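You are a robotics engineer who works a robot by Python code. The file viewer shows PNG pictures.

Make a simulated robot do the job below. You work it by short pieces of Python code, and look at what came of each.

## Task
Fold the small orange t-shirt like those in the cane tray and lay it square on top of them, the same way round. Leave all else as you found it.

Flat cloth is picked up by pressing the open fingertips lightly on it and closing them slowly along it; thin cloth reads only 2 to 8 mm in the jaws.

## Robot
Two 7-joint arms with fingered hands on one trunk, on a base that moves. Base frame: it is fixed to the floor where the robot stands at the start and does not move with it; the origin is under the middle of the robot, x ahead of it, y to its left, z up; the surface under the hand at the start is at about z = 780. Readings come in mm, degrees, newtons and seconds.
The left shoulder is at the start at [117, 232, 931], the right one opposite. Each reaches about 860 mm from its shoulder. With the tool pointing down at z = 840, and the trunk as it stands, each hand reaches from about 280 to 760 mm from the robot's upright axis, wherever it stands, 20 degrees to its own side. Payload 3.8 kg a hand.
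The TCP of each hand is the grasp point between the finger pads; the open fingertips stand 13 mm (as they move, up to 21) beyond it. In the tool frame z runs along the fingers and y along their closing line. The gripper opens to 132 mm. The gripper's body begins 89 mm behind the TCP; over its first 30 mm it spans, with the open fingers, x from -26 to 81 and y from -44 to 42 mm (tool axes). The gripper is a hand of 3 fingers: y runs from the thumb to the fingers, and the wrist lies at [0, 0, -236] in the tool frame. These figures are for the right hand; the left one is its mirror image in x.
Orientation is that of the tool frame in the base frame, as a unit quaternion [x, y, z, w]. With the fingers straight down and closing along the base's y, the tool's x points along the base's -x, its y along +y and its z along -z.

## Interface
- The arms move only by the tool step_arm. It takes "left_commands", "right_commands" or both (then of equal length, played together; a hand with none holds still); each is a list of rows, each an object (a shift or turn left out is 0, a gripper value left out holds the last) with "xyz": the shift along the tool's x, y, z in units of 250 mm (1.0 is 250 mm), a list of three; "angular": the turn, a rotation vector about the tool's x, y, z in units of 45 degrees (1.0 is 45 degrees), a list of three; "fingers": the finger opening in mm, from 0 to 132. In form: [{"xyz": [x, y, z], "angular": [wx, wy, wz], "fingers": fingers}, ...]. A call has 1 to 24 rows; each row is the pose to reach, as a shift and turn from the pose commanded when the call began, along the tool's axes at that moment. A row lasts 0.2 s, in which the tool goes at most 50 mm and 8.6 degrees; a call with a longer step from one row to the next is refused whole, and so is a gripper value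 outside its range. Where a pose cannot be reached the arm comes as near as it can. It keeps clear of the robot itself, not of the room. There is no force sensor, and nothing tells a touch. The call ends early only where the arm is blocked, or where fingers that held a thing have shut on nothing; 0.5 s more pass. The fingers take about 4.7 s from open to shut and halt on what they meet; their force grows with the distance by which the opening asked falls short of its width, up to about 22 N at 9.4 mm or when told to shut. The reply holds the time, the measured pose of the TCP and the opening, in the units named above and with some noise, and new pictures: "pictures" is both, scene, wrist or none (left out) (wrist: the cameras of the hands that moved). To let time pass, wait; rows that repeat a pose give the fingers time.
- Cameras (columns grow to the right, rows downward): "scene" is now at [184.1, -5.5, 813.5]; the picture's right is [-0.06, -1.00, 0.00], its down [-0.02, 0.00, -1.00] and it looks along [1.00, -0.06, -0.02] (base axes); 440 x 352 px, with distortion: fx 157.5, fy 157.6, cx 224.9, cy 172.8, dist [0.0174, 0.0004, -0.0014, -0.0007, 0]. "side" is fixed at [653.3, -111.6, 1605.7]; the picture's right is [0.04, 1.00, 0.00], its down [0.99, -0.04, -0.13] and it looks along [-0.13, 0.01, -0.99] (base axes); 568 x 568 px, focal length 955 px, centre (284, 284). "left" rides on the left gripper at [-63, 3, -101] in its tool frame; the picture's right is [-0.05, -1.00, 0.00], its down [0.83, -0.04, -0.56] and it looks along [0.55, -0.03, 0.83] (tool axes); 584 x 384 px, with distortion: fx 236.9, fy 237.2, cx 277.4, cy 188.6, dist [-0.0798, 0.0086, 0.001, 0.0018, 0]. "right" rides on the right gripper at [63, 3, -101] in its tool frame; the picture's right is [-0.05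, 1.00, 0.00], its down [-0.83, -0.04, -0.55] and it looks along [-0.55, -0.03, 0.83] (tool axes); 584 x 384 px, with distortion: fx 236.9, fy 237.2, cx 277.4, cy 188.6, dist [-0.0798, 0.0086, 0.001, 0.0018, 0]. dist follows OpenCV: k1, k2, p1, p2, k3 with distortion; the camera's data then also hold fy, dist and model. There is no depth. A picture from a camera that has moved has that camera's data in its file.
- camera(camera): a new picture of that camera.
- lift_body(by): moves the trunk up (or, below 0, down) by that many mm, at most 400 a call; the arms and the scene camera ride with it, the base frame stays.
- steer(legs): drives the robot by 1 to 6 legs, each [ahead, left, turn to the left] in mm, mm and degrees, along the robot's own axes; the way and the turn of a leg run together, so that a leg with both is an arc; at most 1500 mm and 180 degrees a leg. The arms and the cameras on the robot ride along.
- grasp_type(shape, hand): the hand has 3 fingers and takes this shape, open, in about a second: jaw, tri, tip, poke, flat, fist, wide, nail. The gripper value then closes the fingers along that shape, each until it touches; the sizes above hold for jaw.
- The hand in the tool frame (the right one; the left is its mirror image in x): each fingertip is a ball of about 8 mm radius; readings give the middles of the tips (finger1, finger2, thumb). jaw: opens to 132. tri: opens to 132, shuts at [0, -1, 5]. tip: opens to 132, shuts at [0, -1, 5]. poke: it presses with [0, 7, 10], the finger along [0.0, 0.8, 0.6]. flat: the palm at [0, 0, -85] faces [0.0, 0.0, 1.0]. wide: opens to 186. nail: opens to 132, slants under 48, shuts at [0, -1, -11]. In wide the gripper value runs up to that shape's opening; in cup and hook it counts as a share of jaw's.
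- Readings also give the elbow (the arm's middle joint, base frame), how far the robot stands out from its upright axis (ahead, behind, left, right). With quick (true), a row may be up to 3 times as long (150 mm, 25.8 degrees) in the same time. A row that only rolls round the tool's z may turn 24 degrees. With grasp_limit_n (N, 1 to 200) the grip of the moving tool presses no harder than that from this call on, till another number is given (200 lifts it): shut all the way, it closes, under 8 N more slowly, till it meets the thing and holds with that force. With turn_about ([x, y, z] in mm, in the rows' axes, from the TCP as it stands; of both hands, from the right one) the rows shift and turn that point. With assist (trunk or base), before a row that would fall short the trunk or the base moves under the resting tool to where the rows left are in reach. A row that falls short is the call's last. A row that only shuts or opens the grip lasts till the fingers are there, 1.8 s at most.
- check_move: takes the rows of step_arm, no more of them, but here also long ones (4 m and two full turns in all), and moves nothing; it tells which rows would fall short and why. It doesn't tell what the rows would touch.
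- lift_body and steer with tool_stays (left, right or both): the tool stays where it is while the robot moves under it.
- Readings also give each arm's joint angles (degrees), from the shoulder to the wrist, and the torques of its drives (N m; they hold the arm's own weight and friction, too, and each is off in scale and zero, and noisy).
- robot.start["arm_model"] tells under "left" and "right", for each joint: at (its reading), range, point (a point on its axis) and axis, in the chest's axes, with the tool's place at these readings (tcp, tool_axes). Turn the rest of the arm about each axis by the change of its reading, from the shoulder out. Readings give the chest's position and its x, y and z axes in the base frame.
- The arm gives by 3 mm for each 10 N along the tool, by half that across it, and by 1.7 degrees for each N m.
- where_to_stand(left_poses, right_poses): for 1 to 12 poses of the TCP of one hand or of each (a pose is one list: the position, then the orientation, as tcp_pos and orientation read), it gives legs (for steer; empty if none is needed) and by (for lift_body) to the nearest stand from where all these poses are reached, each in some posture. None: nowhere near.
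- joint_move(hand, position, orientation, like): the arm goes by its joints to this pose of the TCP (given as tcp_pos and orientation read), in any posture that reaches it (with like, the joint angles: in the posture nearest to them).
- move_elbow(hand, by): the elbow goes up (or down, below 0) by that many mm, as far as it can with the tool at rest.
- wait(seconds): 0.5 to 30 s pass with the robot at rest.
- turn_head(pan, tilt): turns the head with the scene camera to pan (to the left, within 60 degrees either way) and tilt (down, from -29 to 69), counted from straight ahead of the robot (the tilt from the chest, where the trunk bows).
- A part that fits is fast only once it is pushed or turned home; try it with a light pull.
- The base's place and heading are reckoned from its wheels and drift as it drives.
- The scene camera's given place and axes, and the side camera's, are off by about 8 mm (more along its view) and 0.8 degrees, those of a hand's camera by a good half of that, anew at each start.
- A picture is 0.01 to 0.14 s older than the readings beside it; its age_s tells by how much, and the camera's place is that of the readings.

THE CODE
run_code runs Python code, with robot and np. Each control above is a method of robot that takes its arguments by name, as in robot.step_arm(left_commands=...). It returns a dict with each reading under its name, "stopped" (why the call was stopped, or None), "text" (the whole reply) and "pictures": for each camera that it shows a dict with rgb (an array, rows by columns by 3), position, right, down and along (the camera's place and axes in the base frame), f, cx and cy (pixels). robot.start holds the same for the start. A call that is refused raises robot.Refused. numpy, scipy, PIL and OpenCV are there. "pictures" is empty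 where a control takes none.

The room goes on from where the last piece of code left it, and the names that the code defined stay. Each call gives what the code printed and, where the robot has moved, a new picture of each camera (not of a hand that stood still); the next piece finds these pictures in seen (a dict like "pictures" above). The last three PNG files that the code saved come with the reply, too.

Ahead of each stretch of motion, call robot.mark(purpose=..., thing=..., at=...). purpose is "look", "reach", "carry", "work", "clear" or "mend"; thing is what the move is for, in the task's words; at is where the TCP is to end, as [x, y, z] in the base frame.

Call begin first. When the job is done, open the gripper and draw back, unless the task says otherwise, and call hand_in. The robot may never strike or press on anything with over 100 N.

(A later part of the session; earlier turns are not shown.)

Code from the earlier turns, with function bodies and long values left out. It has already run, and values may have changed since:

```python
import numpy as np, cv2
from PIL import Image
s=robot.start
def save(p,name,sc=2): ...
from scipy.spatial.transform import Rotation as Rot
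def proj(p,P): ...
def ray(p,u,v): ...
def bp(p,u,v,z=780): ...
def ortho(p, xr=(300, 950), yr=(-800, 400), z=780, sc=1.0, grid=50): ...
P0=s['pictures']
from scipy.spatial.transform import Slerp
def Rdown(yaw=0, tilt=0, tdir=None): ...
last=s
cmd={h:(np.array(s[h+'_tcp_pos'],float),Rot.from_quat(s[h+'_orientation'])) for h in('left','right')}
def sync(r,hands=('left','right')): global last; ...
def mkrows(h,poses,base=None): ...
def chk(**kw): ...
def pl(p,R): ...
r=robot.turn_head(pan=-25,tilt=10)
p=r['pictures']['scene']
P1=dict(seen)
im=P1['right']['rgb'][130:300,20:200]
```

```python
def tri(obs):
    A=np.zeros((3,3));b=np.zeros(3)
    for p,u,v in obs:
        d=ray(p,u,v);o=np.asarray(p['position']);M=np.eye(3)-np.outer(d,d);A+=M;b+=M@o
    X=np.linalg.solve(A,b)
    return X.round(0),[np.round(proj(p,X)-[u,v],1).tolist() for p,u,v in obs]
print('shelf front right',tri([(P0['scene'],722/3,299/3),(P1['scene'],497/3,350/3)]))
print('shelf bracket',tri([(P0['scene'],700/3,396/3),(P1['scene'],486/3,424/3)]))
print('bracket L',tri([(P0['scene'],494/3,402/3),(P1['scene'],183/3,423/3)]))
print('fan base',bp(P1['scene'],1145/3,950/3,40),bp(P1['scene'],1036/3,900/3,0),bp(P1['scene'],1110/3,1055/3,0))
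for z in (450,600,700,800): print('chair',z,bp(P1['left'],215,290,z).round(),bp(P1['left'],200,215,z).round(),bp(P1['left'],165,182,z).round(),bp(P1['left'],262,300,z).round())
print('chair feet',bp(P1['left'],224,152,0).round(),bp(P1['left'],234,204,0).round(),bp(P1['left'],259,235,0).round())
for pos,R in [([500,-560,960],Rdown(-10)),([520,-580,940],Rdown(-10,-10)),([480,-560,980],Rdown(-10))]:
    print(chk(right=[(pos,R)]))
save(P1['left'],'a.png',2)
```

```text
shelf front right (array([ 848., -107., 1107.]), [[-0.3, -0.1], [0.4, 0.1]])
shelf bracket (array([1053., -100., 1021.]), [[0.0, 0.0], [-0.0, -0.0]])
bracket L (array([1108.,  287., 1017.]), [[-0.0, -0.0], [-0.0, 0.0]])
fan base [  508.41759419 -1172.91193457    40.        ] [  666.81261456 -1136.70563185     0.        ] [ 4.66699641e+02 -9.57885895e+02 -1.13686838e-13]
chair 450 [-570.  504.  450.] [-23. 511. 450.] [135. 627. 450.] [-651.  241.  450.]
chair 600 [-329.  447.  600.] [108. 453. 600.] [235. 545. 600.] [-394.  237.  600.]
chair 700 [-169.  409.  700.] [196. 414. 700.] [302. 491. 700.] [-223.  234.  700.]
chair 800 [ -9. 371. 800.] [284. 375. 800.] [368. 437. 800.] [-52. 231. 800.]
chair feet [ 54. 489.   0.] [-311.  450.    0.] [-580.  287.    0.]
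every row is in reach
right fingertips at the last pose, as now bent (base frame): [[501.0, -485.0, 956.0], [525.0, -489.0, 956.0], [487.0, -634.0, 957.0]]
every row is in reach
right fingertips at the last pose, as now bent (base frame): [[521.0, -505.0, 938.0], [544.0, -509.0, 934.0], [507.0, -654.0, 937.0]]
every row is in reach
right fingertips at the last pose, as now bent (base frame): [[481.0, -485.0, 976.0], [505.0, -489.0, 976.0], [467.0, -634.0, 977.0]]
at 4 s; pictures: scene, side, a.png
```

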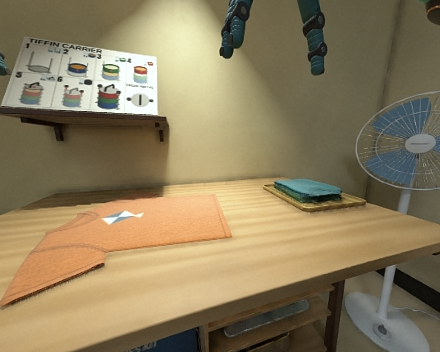

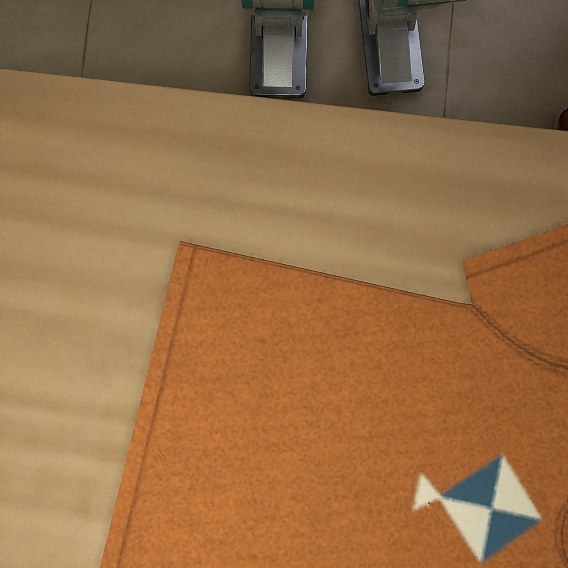

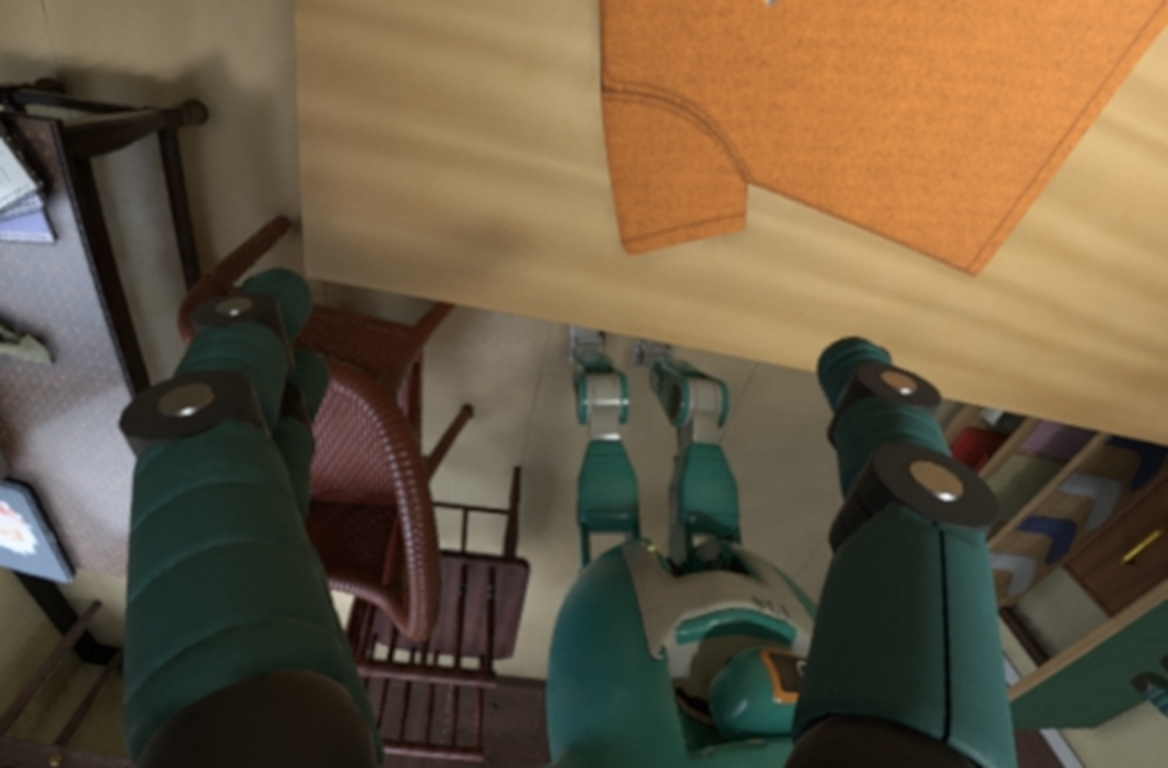

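```python
def interp(p0,R0,p1,R1,n,ease=True):
    t=np.arange(1,n+1)/n
    if ease: t=0.5*t+0.5*(3*t**2-2*t**3)
    sl=Slerp([0,1],Rot.concatenate([R0,R1]))
    return [(np.asarray(p0,float)*(1-a)+np.asarray(p1,float)*a,sl(a)) for a in t]
def nrows(p0,R0,p1,R1,v=45,w=8):
    return max(1,int(np.ceil(1.25*max(np.linalg.norm(np.asarray(p1,float)-p0)/v,np.degrees((R0.inv()*R1).magnitude())/w))))
def brief(r):
    print('t',r['time'],'stopped',r['stopped'])
    for h in('left','right'):
        print(h,r[h+'_tcp_pos'],'cmd',cmd[h][0].round(1),'gap',r[h+'_finger_gap'],'q',r[h+'_joint angles'],'elb',r[h+'_elbow'])
    print('chest',r['chest position'],'base',r['robot x, y, heading'])
    extra=[l for l in r['text'].split('\n') if not any(l.startswith(k) for k in ('time','left_','right_','trunk travel','robot x','stands out','chest','head pan'))]
    if extra: print(extra)
def go(pictures='none',opts=None,quiet=False,**kw):
    global last
    a={h+'_commands':mkrows(h,v) for h,v in kw.items()}
    if pictures!='none': a['pictures']=pictures
    r=robot.step_arm(**a,**(opts or {}))
    last=r
    for h,v in kw.items(): cmd[h]=(np.asarray(v[-1][0],float),v[-1][1])
    if r['stopped'] or 'short' in r['text']:
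        print('!!!',r['text']); sync(r,tuple(kw))
    if not quiet: brief(r)
    return r
pt,Rt=np.array([490,-525,935.]),Rdown(-28)
path=interp(*cmd['right'],pt,Rt,nrows(*cmd['right'],pt,Rt))
t=chk(right=path); print(t)
if 'every row' in t:
    robot.mark(purpose="look",thing="the folded shirts in the cane tray",at=pt.tolist())
    r=go(right=path)
```

```text
every row is in reach
right fingertips at the last pose, as now bent (base frame): [[515.0, -454.0, 931.0], [536.0, -465.0, 931.0], [455.0, -591.0, 932.0]]
t 7.0 stopped None
left [572.7, 216.0, 1103.6] cmd [ 572.9  215.9 1103.1] gap 131.9 q [120.8, 58.6, -65.7, 69.6, -79.7, 111.6, -48.5] elb [347.8, 376.0, 1227.0]
right [490.2, -525.4, 935.7] cmd [ 490. -525.  935.] gap 131.9 q [86.1, 96.3, -64.5, 80.9, 101.4, -88.1, -55.3] elb [191.1, -532.8, 1175.1]
chest [28.5, -0.0, 1115.1] base [2.8, -0.1, -0.1]
["right joints allow a turn about the tool's z of: [220.0, -110.0]"]
at 7 s; pictures: scene, right, side
```

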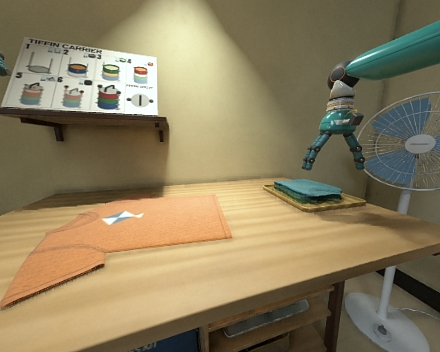

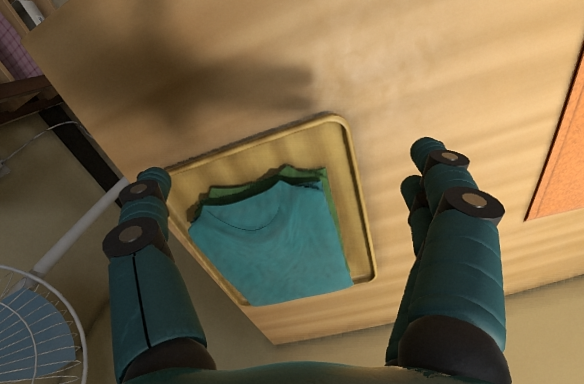

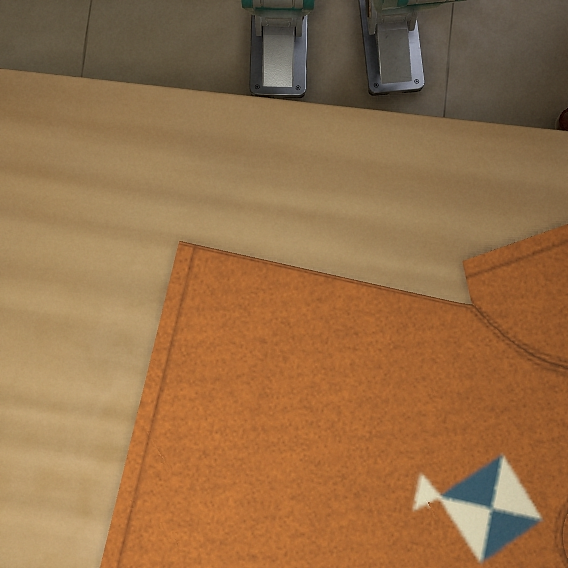

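```python
def avgcam(c,n=6):
    ps=[robot.camera(camera=c)['pictures'][c] for _ in range(n)]
    p=dict(ps[-1]); p['rgb']=np.mean([q['rgb'].astype(float) for q in ps],0).round().astype(np.uint8)
    for k in('position','right','down','along'): p[k]=np.mean([q[k] for q in ps],0)
    return p
P2={'right':avgcam('right'),'scene':avgcam('scene')}
def gam(im,g=0.6): return (255*(im/255.)**g).astype(np.uint8)
save(gam(P2['right']['rgb'][100:320,160:390]),'a.png',6)
save(gam(P0['right']['rgb'][190:345,0:130]),'b.png',7)
save(gam(P2['scene']['rgb'][165:220,255:375]),'c.png',10)
```

```text
at 7 s; pictures: a.png, b.png, c.png
```

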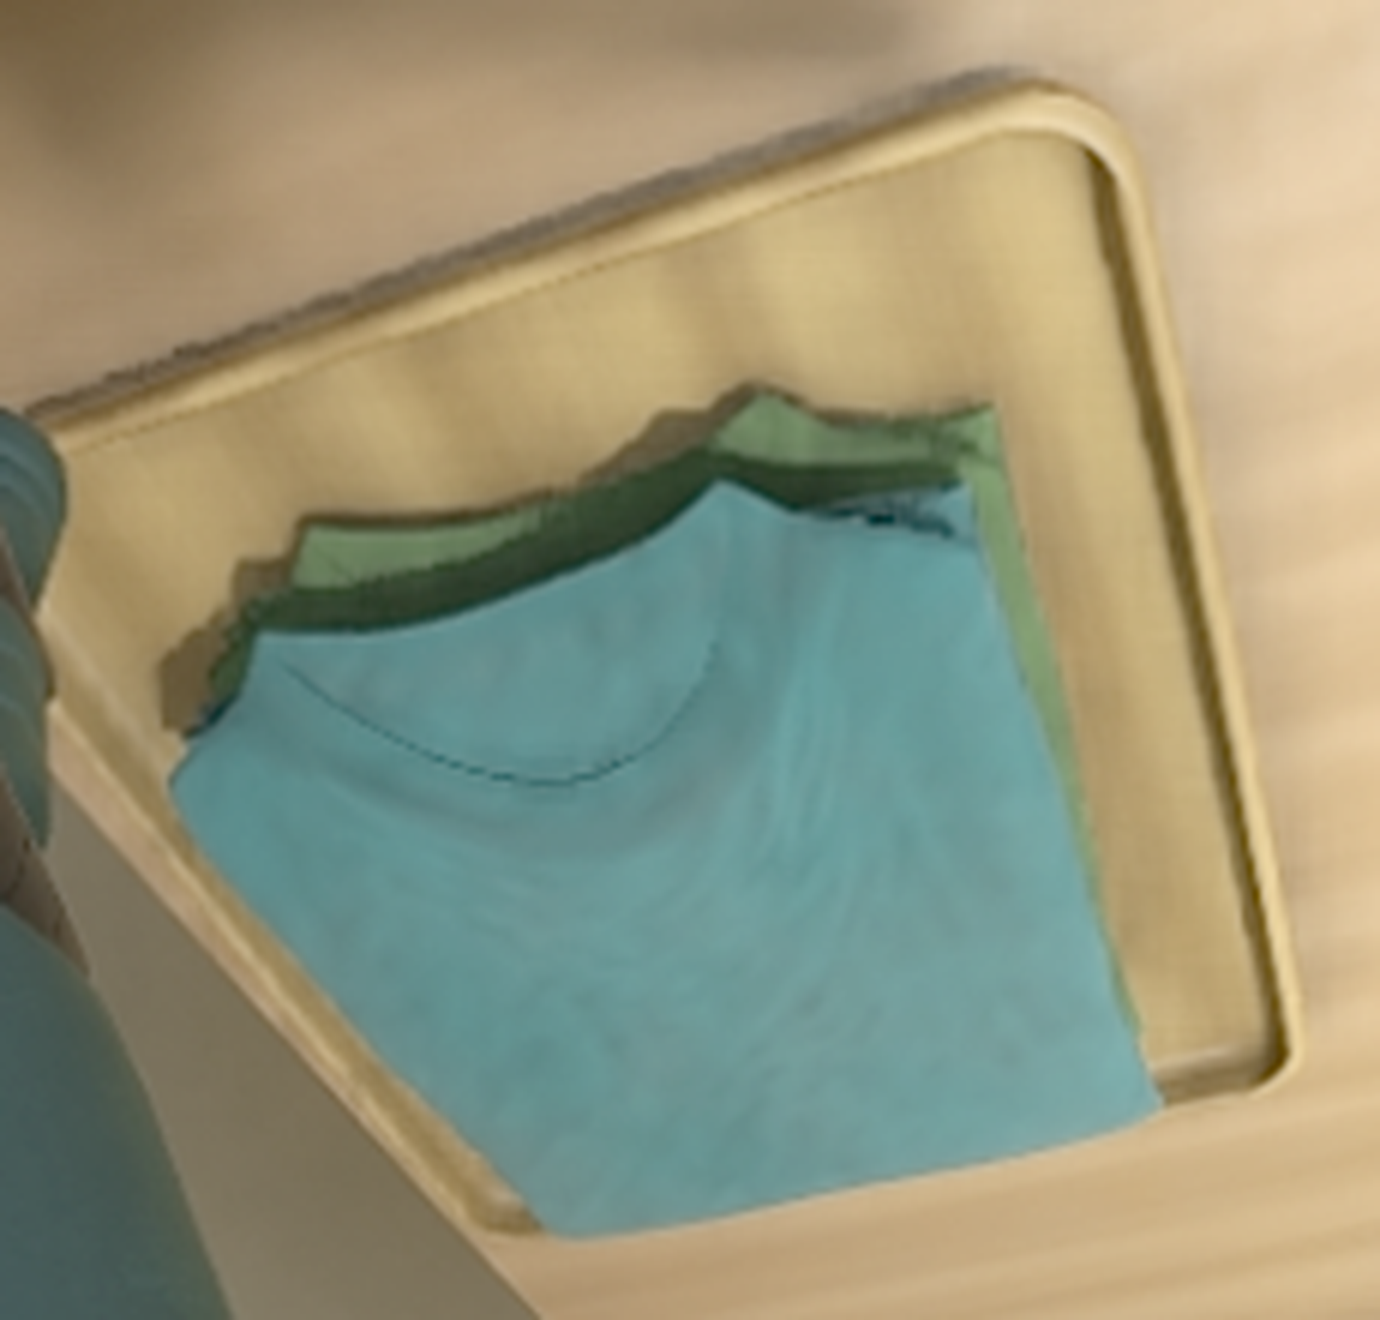

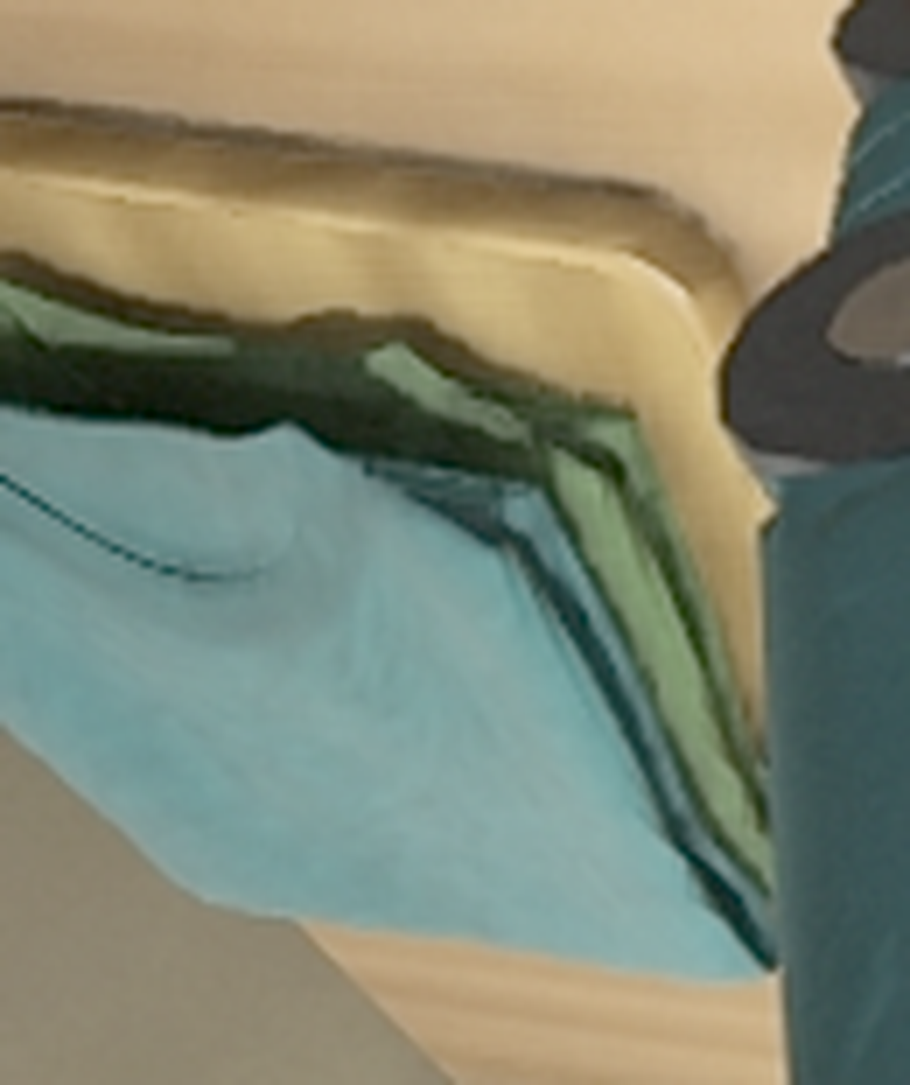

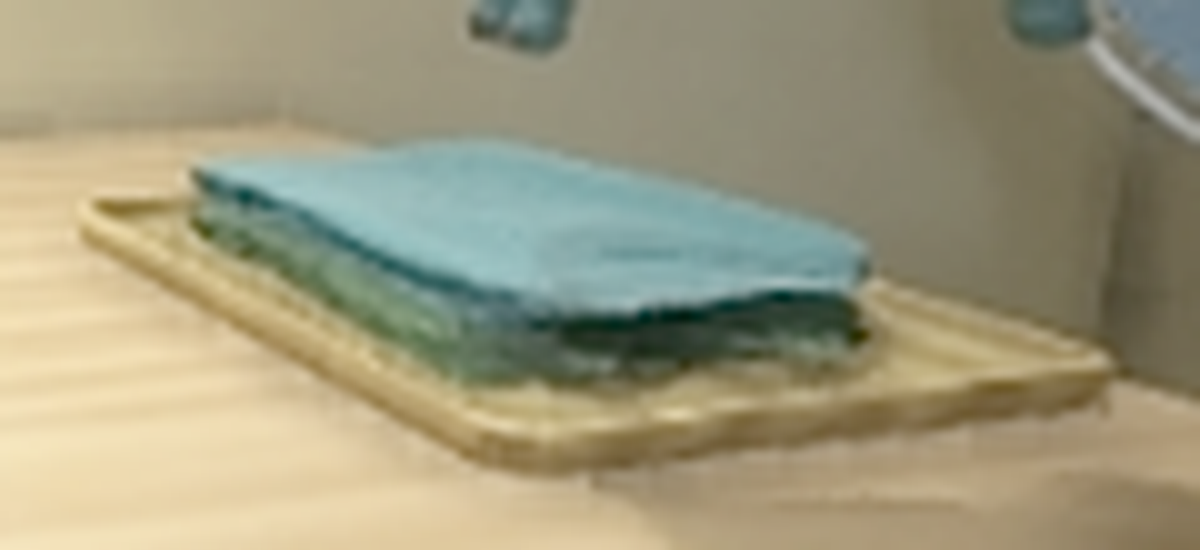

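```python
A=lambda x,y:(P2['right'],160+x/6-.5+0,100+y/6-.5)
B=lambda x,y:(P0['right'],x/7-.5,190+y/7-.5)
C=lambda x,y:(P1['right'],20+x/6-.5,130+y/6-.5)
S=lambda x,y:(P2['scene'],255+x/10-.5,165+y/10-.5)
print('collar L',tri([A(722,480),B(290,425),C(572,287)]))
print('collar R',tri([A(260,632),C(308,262)]))
print('neck low',tri([A(545,783),B(205,577),C(490,405)]))
print('sh L',tri([A(980,550),B(503,545)]))
print('sh R',tri([A(168,785),C(230,322)]))
print('far L',tri([A(1162,1103),B(770,970)]))
print('far R',tri([A(555,1235),B(200,897)]))
print('hem L',tri([A(972,485),B(540,485)]))
print('green collar L',tri([A(762,392),B(392,345),C(625,252)]))
print('green hem L',tri([A(995,405),B(635,412)]))
Image.fromarray(ortho(P2['right'],xr=(450,850),yr=(-800,-420),z=825,sc=2.5)).save('a.png')
Image.fromarray(ortho(P2['right'],xr=(450,850),yr=(-800,-420),z=795,sc=2.5)).save('b.png')
save(gam(P0['scene']['rgb'][150:190,330:440]),'c.png',10)
```

```text
collar L (array([ 557., -563.,  804.]), [[-1.0, -3.4], [1.8, 0.1], [-1.2, 1.6]])
collar R (array([ 553., -685.,  777.]), [[-1.3, -1.5], [0.5, 1.1]])
neck low (array([ 613., -637.,  795.]), [[3.3, -3.2], [1.8, -2.4], [-4.0, 2.5]])
sh L (array([ 592., -528.,  811.]), [[-2.5, -2.5], [1.0, 2.5]])
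sh R (array([ 580., -741.,  772.]), [[-1.1, -1.8], [0.3, 1.3]])
far L (array([ 776., -560.,  813.]), [[-1.4, -2.0], [0.2, 1.9]])
far R (array([ 750., -734.,  811.]), [[-0.8, -1.2], [0.3, 1.2]])
hem L (array([ 587., -525.,  798.]), [[-2.1, -2.1], [1.0, 2.1]])
green collar L (array([ 554., -552.,  784.]), [[-1.2, -2.9], [1.7, 0.3], [-1.0, 1.3]])
green hem L (array([ 586., -515.,  777.]), [[-1.7, -1.6], [0.8, 1.6]])
at 7 s; pictures: a.png, b.png, c.png
```

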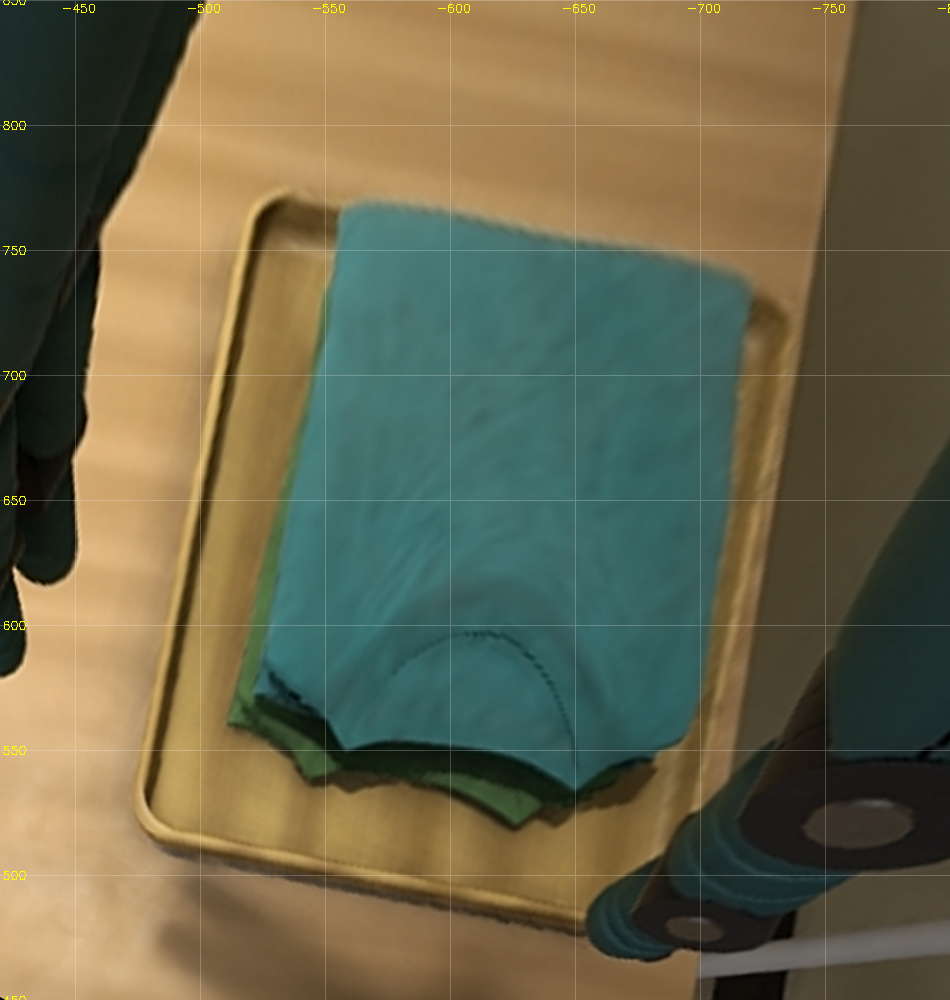

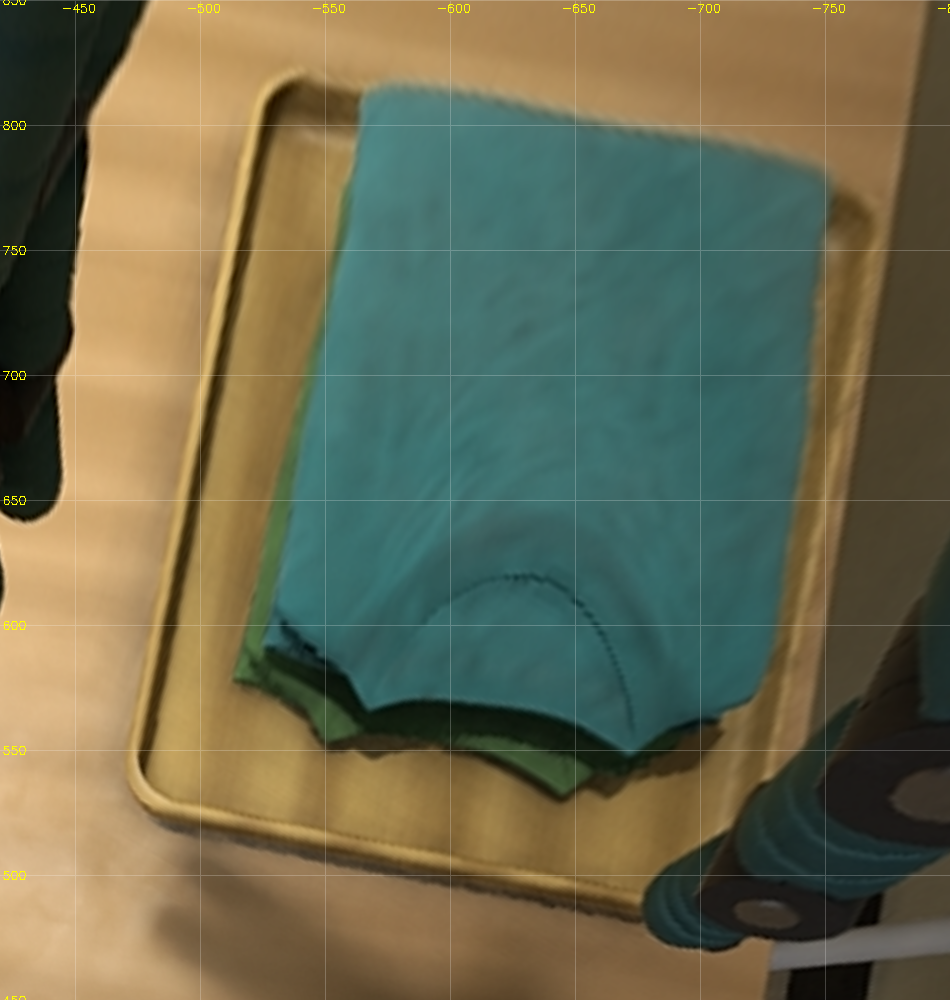

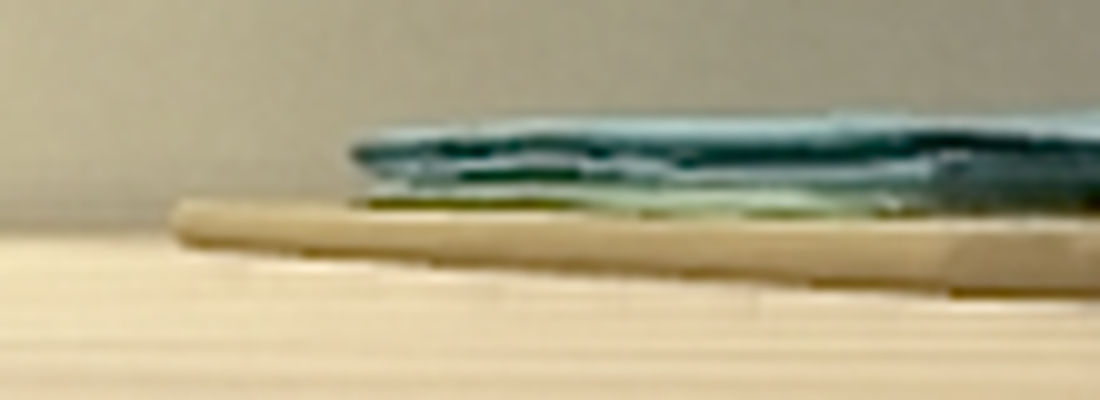

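```python
P2['side']=avgcam('side',4); P2['left']=avgcam('left',6)
save(P2['side'],'a.png',2)
save(gam(P1['right']['rgb'][120:300,250:480],0.8),'b.png',6)
save(gam(P2['scene']['rgb'][180:315,0:240],0.9),'c.png',6)
```

```text
at 7 s; pictures: a.png, b.png, c.png
```

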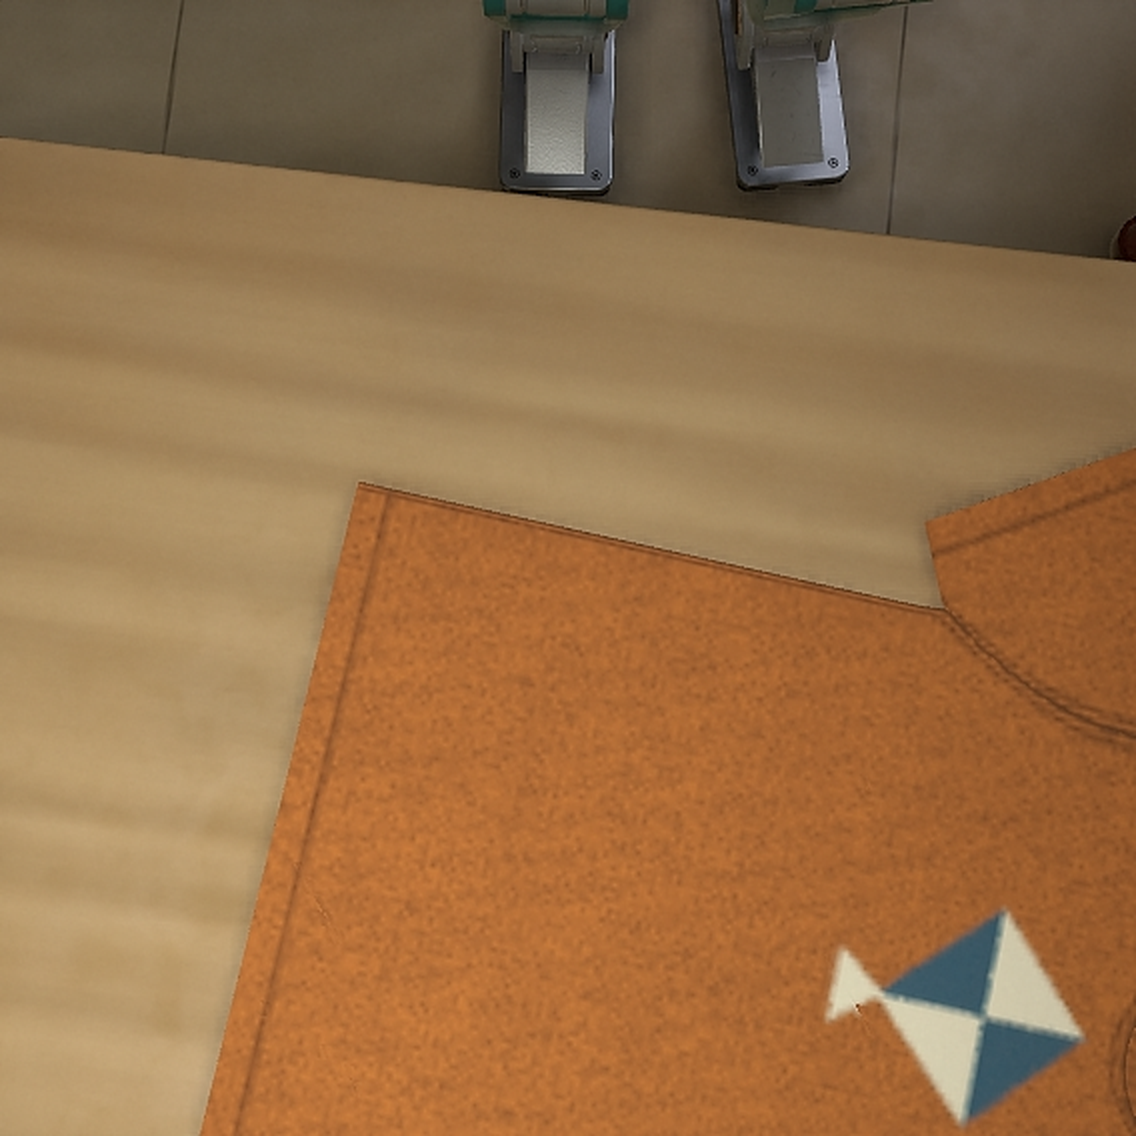

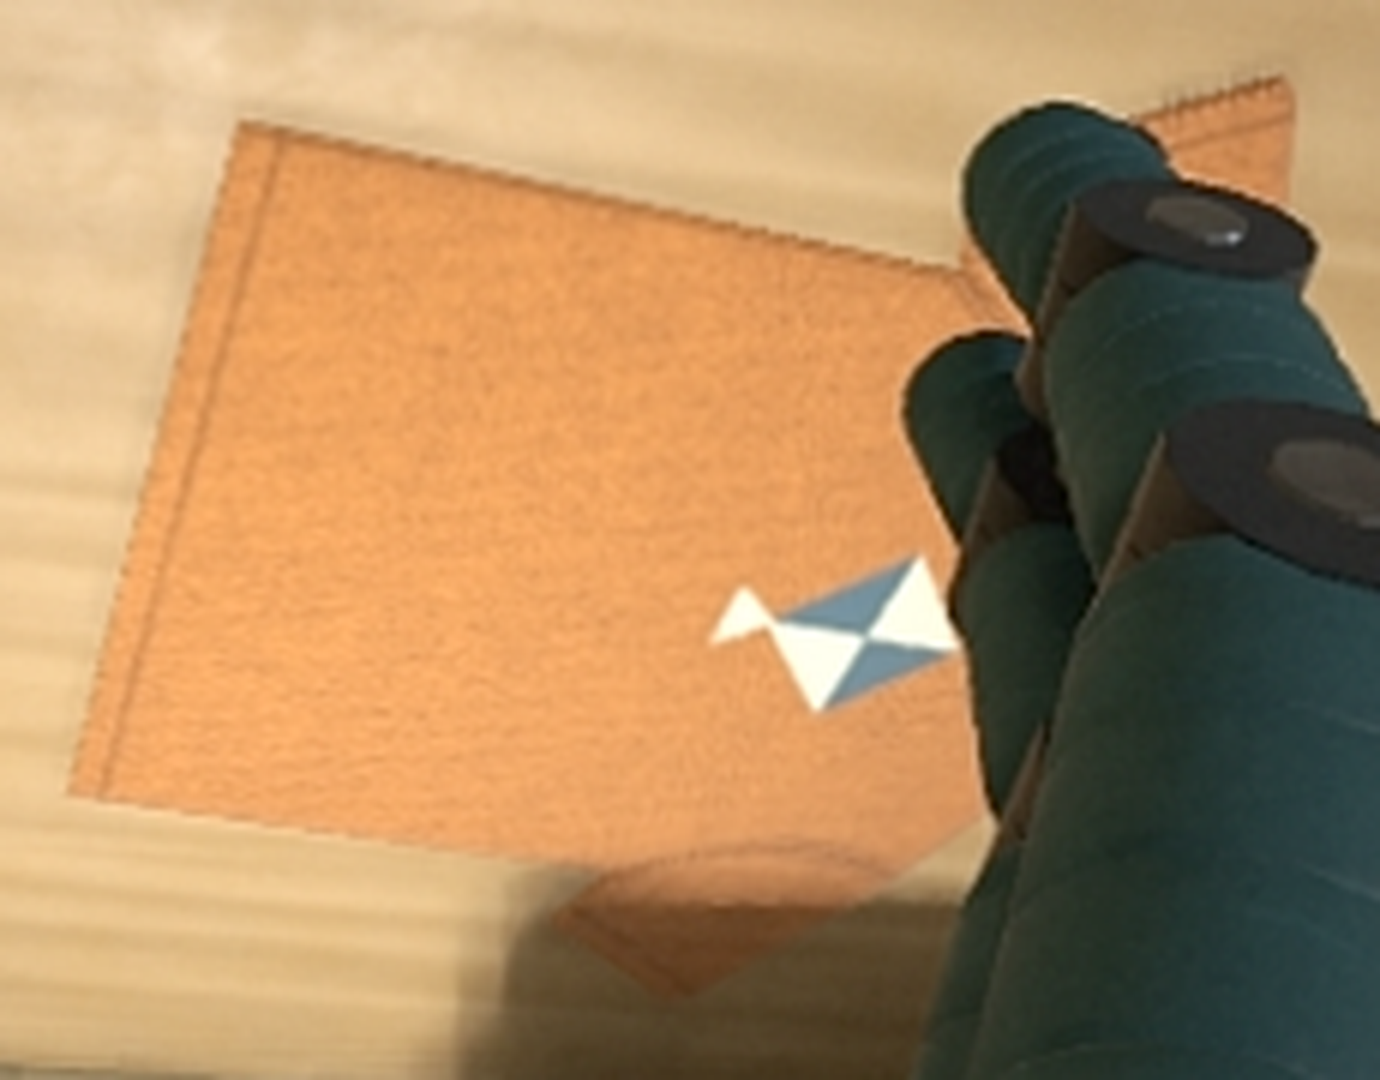

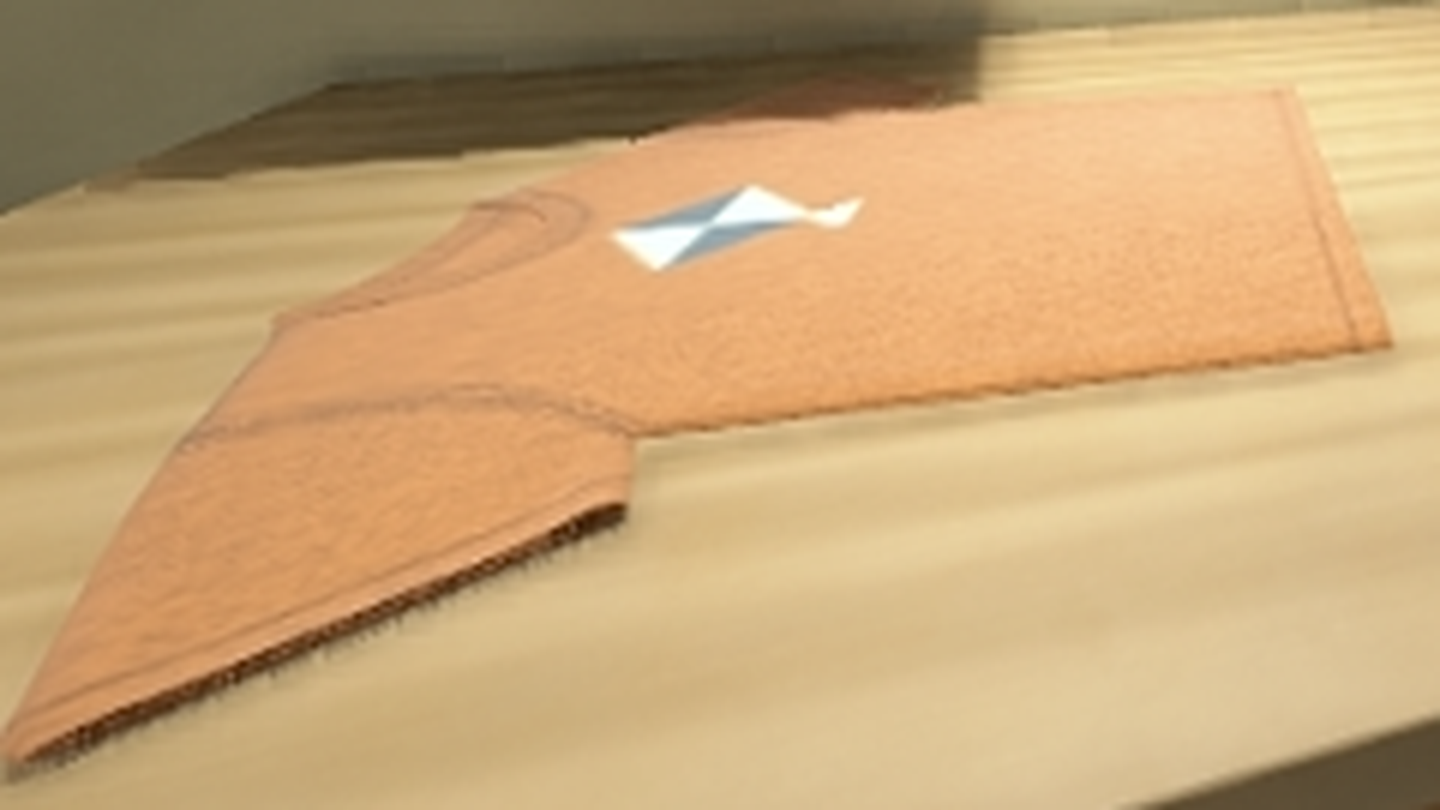

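```python
from scipy.optimize import least_squares
def px(x,y,sc,ox=0,oy=0): return (ox+x/sc-.5,oy+y/sc-.5)
OB=[]
def ob(cam,p,sc,ox,oy,**pts):
    for k,(x,y) in pts.items(): OB.append((cam,p,k,np.array(px(x,y,sc,ox,oy))))
ob('side',P2['side'],2,0,0,hemN=(359,482),pitN=(945,608),slN2=(926,521),kN=(1005,908),kF=(963,1127),kC=(984,1017),kT=(1084,1038),tN=(843,946),tF=(826,1022))
ob('right',P1['right'],6,250,120,hemN=(240,120),hemF=(67,795),kN=(920,555),kF=(818,714),kC=(868,637),tN=(744,586),tF=(708,645),slN1=(1290,78),slF2=(550,915),slF1=(683,1000),pitF=(610,870))
ob('right',P0['right'],2,0,0,hemN=(590,404),hemF=(512,653),slN1=(1113,376))
ob('scene',P2['scene'],6,0,180,hemN=(1394,346),hemF=(1294,88),pitN=(635,435),slN2=(626,503),slN1=(3,755),kN=(657,270),kF=(752,184),kT=(612,236),kC=(708,226),colN=(277,317),colF=(473,205),shN=(182,442))
ob('left',P0['left'],2,0,0,pitN=(886,263),slN1=(676,373),shN=(639,103))
ob('left',P1['left'],2,0,0,pitN=(749,183),slN1=(628,254),slN2=(745,229),hemN=(976,275),shN=(601,90))
shirtpts=sorted({o[2] for o in OB})
ob('right',P2['right'],6,160,100,bcL=(722,480),bcR=(260,632),bsL=(980,550),bsR=(168,785),bfL=(1162,1103),bfR=(555,1235),bhL=(972,485),gcL=(762,392),ghL=(995,405))
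ob('right',P0['right'],7,0,190,bcL=(290,425),bsL=(503,545),bfL=(770,970),bfR=(200,897),bhL=(540,485),gcL=(392,345),ghL=(635,412))
ob('right',P1['right'],6,20,130,bcL=(572,287),bcR=(308,262),bsR=(230,322),gcL=(625,252))
ob('scene',P2['scene'],10,255,165,bfL=(190,165),bfR=(490,140),bsR=(868,250))
ob('right',P2['right'],1,0,0,hemF=(526.5,221))
names=sorted({o[2] for o in OB})
def adj(p,c):
    q=dict(p); M=np.array([p['right'],p['down'],p['along']]).T
    q['position']=np.asarray(p['position'])+M@c[:3]
    M2=M@Rot.from_rotvec(np.radians(c[3:6])).as_matrix()
    q['right'],q['down'],q['along']=M2.T
    return q
cams=['side','scene','right','left']; sig={'side':[5,5,9,.5,.5,.5],'scene':[5,5,9,.5,.5,.5],'right':[3,3,5,.35,.35,.35],'left':[3,3,5,.35,.35,.35]}
X0=[]
for n in names:
    o=[o for o in OB if o[2]==n][0]; X0+=list(bp(o[1],*o[3],785 if n in shirtpts else 820))
def res(x):
    C={c:x[6*i:6*i+6] for i,c in enumerate(cams)}; zs=x[24]; X=x[25:].reshape(-1,3); r=[]
    for c in cams: r+=list(C[c]/sig[c])
    for c,p,k,uv in OB: r+=list((proj(adj(p,C[c]),X[names.index(k)])-uv)/(0.7 if k in shirtpts else 1.2))
    for n in shirtpts: r.append((X[names.index(n),2]-zs)/1.5)
    r.append((zs-785)/6)
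    for n in('bcL','bcR','bsL','bsR','bfL','bfR'): r.append((X[names.index(n),2]-zs-37)/4)
    return np.array(r)
sol=least_squares(res,np.r_[np.zeros(24),785,X0],loss='soft_l1')
CAL={c:sol.x[6*i:6*i+6] for i,c in enumerate(cams)}
print({c:v.round(2) for c,v in CAL.items()},sol.x[24],sol.cost)
PT=dict(zip(names,sol.x[25:].reshape(-1,3)))
for n in names: print(n,PT[n].round(1))
print(np.round(res(sol.x)[24:24+2*len(OB)].reshape(-1,2),1).tolist())
O=(PT['hemN']+PT['hemF'])[:2]/2; U=(PT['kT'][:2]-O);U/=np.linalg.norm(U);V=np.array([U[1],-U[0]])
print(O,U,np.degrees(np.arctan2(V[1],V[0])))
for n in shirtpts: print(n,round((PT[n][:2]-O)@U),round((PT[n][:2]-O)@V))
```

```text
{'side': array([-1.06,  0.2 , -2.66, -0.1 , -0.2 , -0.12]), 'scene': array([-0.7 ,  7.18, 10.18, -0.22, -0.2 ,  0.16]), 'right': array([-4.69,  0.09, -3.14,  0.02, -0.8 , -0.61]), 'left': array([-1.47,  1.09, -1.48,  0.64, -0.  ,  0.28])} 782.8746685541041 16.177131533300436
bcL [ 549.6 -567.1  816.6]
bcR [ 532.3 -663.2  819. ]
bfL [ 766.1 -563.5  820.8]
bfR [ 738.1 -732.8  823. ]
bhL [ 579.  -529.7  807.7]
bsL [ 584.5 -532.8  820.1]
bsR [ 553.5 -708.   820. ]
colF [821.7 171.3 782.9]
colN [718.2 199.3 782.9]
gcL [ 547.3 -557.2  796. ]
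ghL [ 577.9 -520.4  786.8]
hemF [ 821.8 -286.4  783. ]
hemN [ 501.5 -201.9  782.8]
kC [740.8  57.1 782.7]
kF [785.5  45.1 783.3]
kN [695.9  68.9 783.1]
kT [751.   98.6 782.4]
pitF [886.5 -32.6 782.9]
pitN [566.9  51.3 782.6]
shN [628.4 185.  782.5]
slF1 [996.8  20.8 782.9]
slF2 [919.6 -57.8 782.9]
slN1 [496.8 147.3 782.7]
slN2 [528.1  45.3 783.2]
tF [740.5  -9.9 783. ]
tN [709.2  -0.9 782.9]
[[0.0, -0.2], [-0.2, 0.4], [-0.2, -0.2], [0.2, 0.1], [0.0, -0.0], [0.3, -0.1], [-0.1, -0.0], [0.0, 0.0], [-0.1, 0.1], [-0.6, 0.6], [0.3, 0.4], [0.1, -0.3], [-0.4, 0.1], [-0.4, -0.0], [-0.1, -0.0], [0.3, -0.3], [-0.6, -0.3], [-0.0, -0.0], [-0.0, -0.0], [-0.0, 0.0], [0.3, -0.6], [-0.3, -0.7], [0.5, 0.7], [-0.3, -0.2], [0.0, -0.2], [-0.2, -0.4], [-0.3, 0.1], [1.1, 0.3], [0.6, 0.0], [-0.2, 0.5], [-0.2, -0.5], [0.4, -0.2], [-0.0, 0.0], [-0.0, 0.0], [-1.7, 0.2], [-0.4, 0.8], [-1.5, 0.1], [0.8, -0.2], [0.2, -0.4], [-0.0, 0.5], [0.1, -0.8], [0.3, -0.2], [-0.1, -0.0], [0.2, -0.2], [0.1, -0.2], [-0.4, -0.4], [0.1, -0.1], [0.1, 0.2], [0.1, 0.6], [-0.2, -0.2], [0.0, -0.0], [0.0, 0.0], [-0.3, -0.0], [0.3, 0.8], [0.0, -0.2], [0.2, -0.8], [0.2, 0.4], [-0.1, -0.1], [-0.0, -0.0], [-0.2, 0.5], [-0.4, 0.4], [-0.2, 0.1], [0.1, 0.2], [0.3, 0.7], [0.5, 0.6], [-0.1, 0.2], [0.1, 0.1]]
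[ 661.6763032 -244.1482403] [0.25233249 0.96764059] -14.61557996163655
colF 442 50
colN 443 -57
hemF 0 166
hemN 0 -166
kC 311 1
kF 311 47
kN 312 -46
kT 354 0
pitF 261 164
pitN 262 -166
shN 407 -140
slF1 341 257
slF2 245 203
slN1 337 -258
slN2 246 -202
tF 247 17
tN 247 -15
at 7 s; pictures: none, as the robot has not moved
```

```python
def Rz(a): return Rot.from_euler('z',a,degrees=True)
def virt(poses,stand):
    # poses as they would be relative to the present stand if the robot stood at 'stand'
    b=last['robot x, y, heading']; T=Rz(b[2]-stand[2])
    return [(T.apply(np.asarray(q[0],float)-[stand[0],stand[1],0])+[b[0],b[1],0],T*q[1]) for q in poses]
def sp(u,v,z): return np.r_[O+u*U+v*V,z]
yaw0=-14.6
def test(stand,yl=90,yr=90):
    out={}
    for h,u,yy in(('left',398,yl),('right',25,yr)):
        Ra=Rdown(yaw0+yy); Rb=Rdown(-10+yy)
        ex=-30 if h=='left' else 0
        out[h]=[(sp(u,-87,900),Ra),(sp(u,-87,797),Ra),(sp(u,-20,975),Ra),(sp(u,-180+ex,800),Rb),(sp(u,-30+ex,797),Rb),(sp(u,-200+ex,960),Rb),(sp(u,-40+ex,800),Rb)]
    for h in out:
        print(h,stand,chk(**{h:virt(out[h],stand)}).split('\n')[0])
for st in [(130,30,-10),(170,30,-10)]:
    test(st); test(st,-90,-90)
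```

```text
left (130, 30, -10) every row is in reach
right (130, 30, -10) every row is in reach
left (130, 30, -10) every row is in reach
right (130, 30, -10) every row is in reach
left (170, 30, -10) every row is in reach
right (170, 30, -10) every row is in reach
left (170, 30, -10) every row is in reach
right (170, 30, -10) every row is in reach
at 7 s; pictures: scene, side
```

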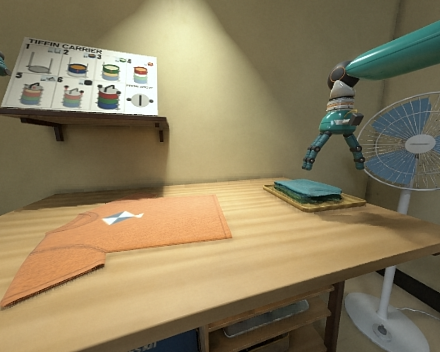

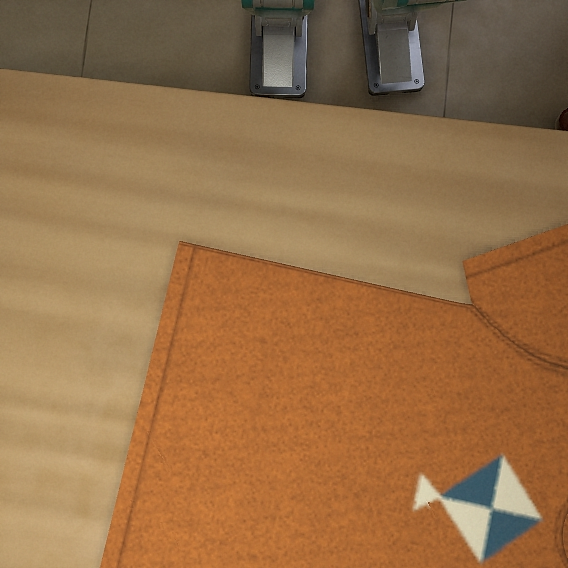

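```python
def dirv(a): return np.array([np.cos(np.radians(a)),np.sin(np.radians(a)),0])
def pair(c,az,half,z,tilt=0,tdir=None):
    # az: direction from right hand to left hand
    c=np.r_[c[:2],z]; R=Rdown(az,tilt,tdir)
    return (c+half*dirv(az),R),(c-half*dirv(az),R)
def test3(st,half):
    seq=[pair(np.array([602,0]),-10,half,900),pair(np.array([602,0]),-10,half,800),pair(np.array([602,0]),-10,half,1030),pair(np.array([590,0]),35,half,1060),pair(np.array([560,-40]),81,half,1070)]
    print(st,half,chk(left=virt([q[0] for q in seq],st),right=virt([q[1] for q in seq],st)).split('\n')[:-2])
for half in(55,65,75): test3((140,20,-10),half)
def test4(st,half,tilt):
    seq=[pair(np.array([520,-612]),81,half,1070),pair(np.array([560,-618]),81,half,1030),pair(np.array([735,-646]),81,half,845,tilt,171)]
    print(st,half,tilt,chk(left=virt([q[0] for q in seq],st),right=virt([q[1] for q in seq],st)).split('\n')[:-2])
for st in[(60,-535,-9),(100,-540,-9),(130,-545,-9)]:
    for tilt in (0,15): test4(st,60,tilt)
```

```text
(140, 20, -10) 55 ['every row is in reach']
(140, 20, -10) 65 ['every row is in reach']
(140, 20, -10) 75 ['every row is in reach']
(60, -535, -9) 60 0 ['left hand would fall short: row 3 (row 3: the arm is stretched; short by 22.0 mm and 0.0 degrees; the last pose is in reach with the trunk moved by -50.0 mm; with assist the robot looks for a place from which the rows are in reach)', 'right hand would fall short: row 3 (row 3: the arm is stretched; short by 19.0 mm and 0.0 degrees; the last pose is in reach with the trunk moved by -50.0 mm; with assist the robot looks for a place from which the rows are in reach)']
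(60, -535, -9) 60 15 ['left hand would fall short: row 3 (row 3: the arm is stretched; short by 83.0 mm and 5.0 degrees; no clear posture reaches the last pose from here; it does with the base 100.0 mm ahead and 0.0 to the left and the trunk moved by -150.0; with assist the robot looks for a place from which the rows are in reach)', 'right hand would fall short: row 3 (row 3: the arm is stretched; short by 79.0 mm and 5.0 degrees; no clear posture reaches the last pose from here; it does with the base 100.0 mm ahead and 0.0 to the left and the trunk moved by -150.0; it does with the tool turned by [0.0, -30.0, 0.0] degrees about the base axes; with assist the robot looks for a place from which the rows are in reach)']
(100, -540, -9) 60 0 ['every row is in reach']
(100, -540, -9) 60 15 ['left hand would fall short: row 3 (row 3: the arm is stretched; short by 40.0 mm and 2.0 degrees; no clear posture reaches the last pose from here; it does with the base 100.0 mm ahead and 0.0 to the left; it does with the tool turned by [0.0, -30.0, 0.0] degrees about the base axes; with assist the robot looks for a place from which the rows are in reach)', 'right hand would fall short: row 3 (row 3: the arm is stretched; short by 36.0 mm and 2.0 degrees; no clear posture reaches the last pose from here; it does with the base 100.0 mm ahead and 0.0 to the left; it does with the tool turned by [0.0, -30.0, 0.0] degrees about the base axes; with assist the robot looks for a place from which the rows are in reach)']
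(130, -545, -9) 60 0 ['every row is in reach']
(130, -545, -9) 60 15 ['left hand would fall short: row 3 (row 3: the arm is stretched; short by 10.0 mm and 1.0 degrees; the last pose is in reach with the trunk moved by -50.0 mm; with assist the robot looks for a place from which the rows are in reach)', 'right hand would fall short: row 3 (row 3: the arm is stretched; short by 5.0 mm and 0.0 degrees; the last pose is in reach with the trunk moved by -50.0 mm; with assist the robot looks for a place from which the rows are in reach)']
at 7 s; pictures: scene, side
```

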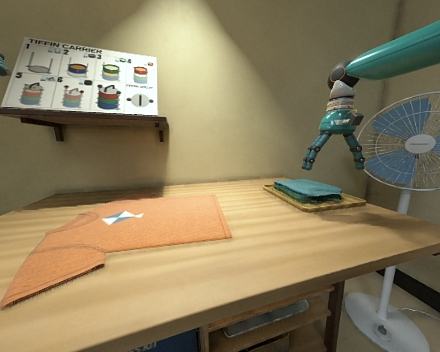

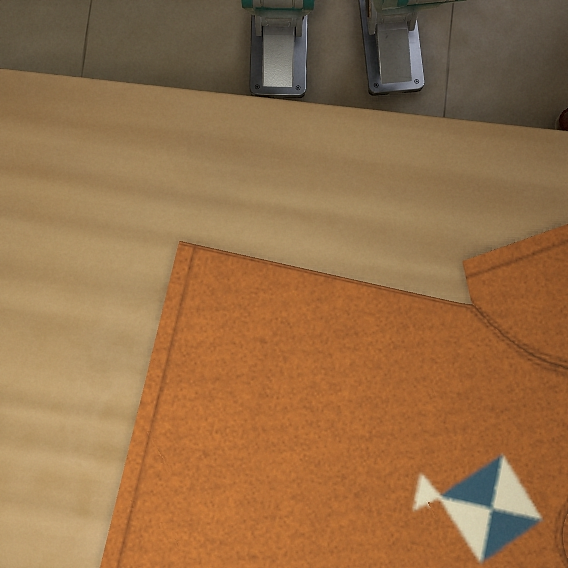

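```python
robot.mark(purpose="reach",thing="the orange t-shirt, near side",at=sp(25,-87,797).round().tolist())
r=robot.steer(legs=[[138,32,-10]]); sync(r); brief(r)
r=robot.turn_head(pan=0,tilt=22); sync(r)
```

```text
t 8.9 stopped None
left [742.4, 132.5, 1103.8] cmd [ 742.4  132.5 1103.8] gap 131.9 q [120.8, 58.5, -65.7, 69.6, -79.7, 111.6, -48.5] elb [550.0, 329.0, 1227.1]
right [531.1, -582.5, 936.0] cmd [ 531.1 -582.5  936. ] gap 131.9 q [86.1, 96.4, -64.5, 81.0, 101.4, -88.1, -55.2] elb [235.0, -536.8, 1175.0]
chest [168.9, 15.6, 1114.8] base [140.4, 22.0, -10.0]
at 10 s; pictures: scene, right, left, side
```

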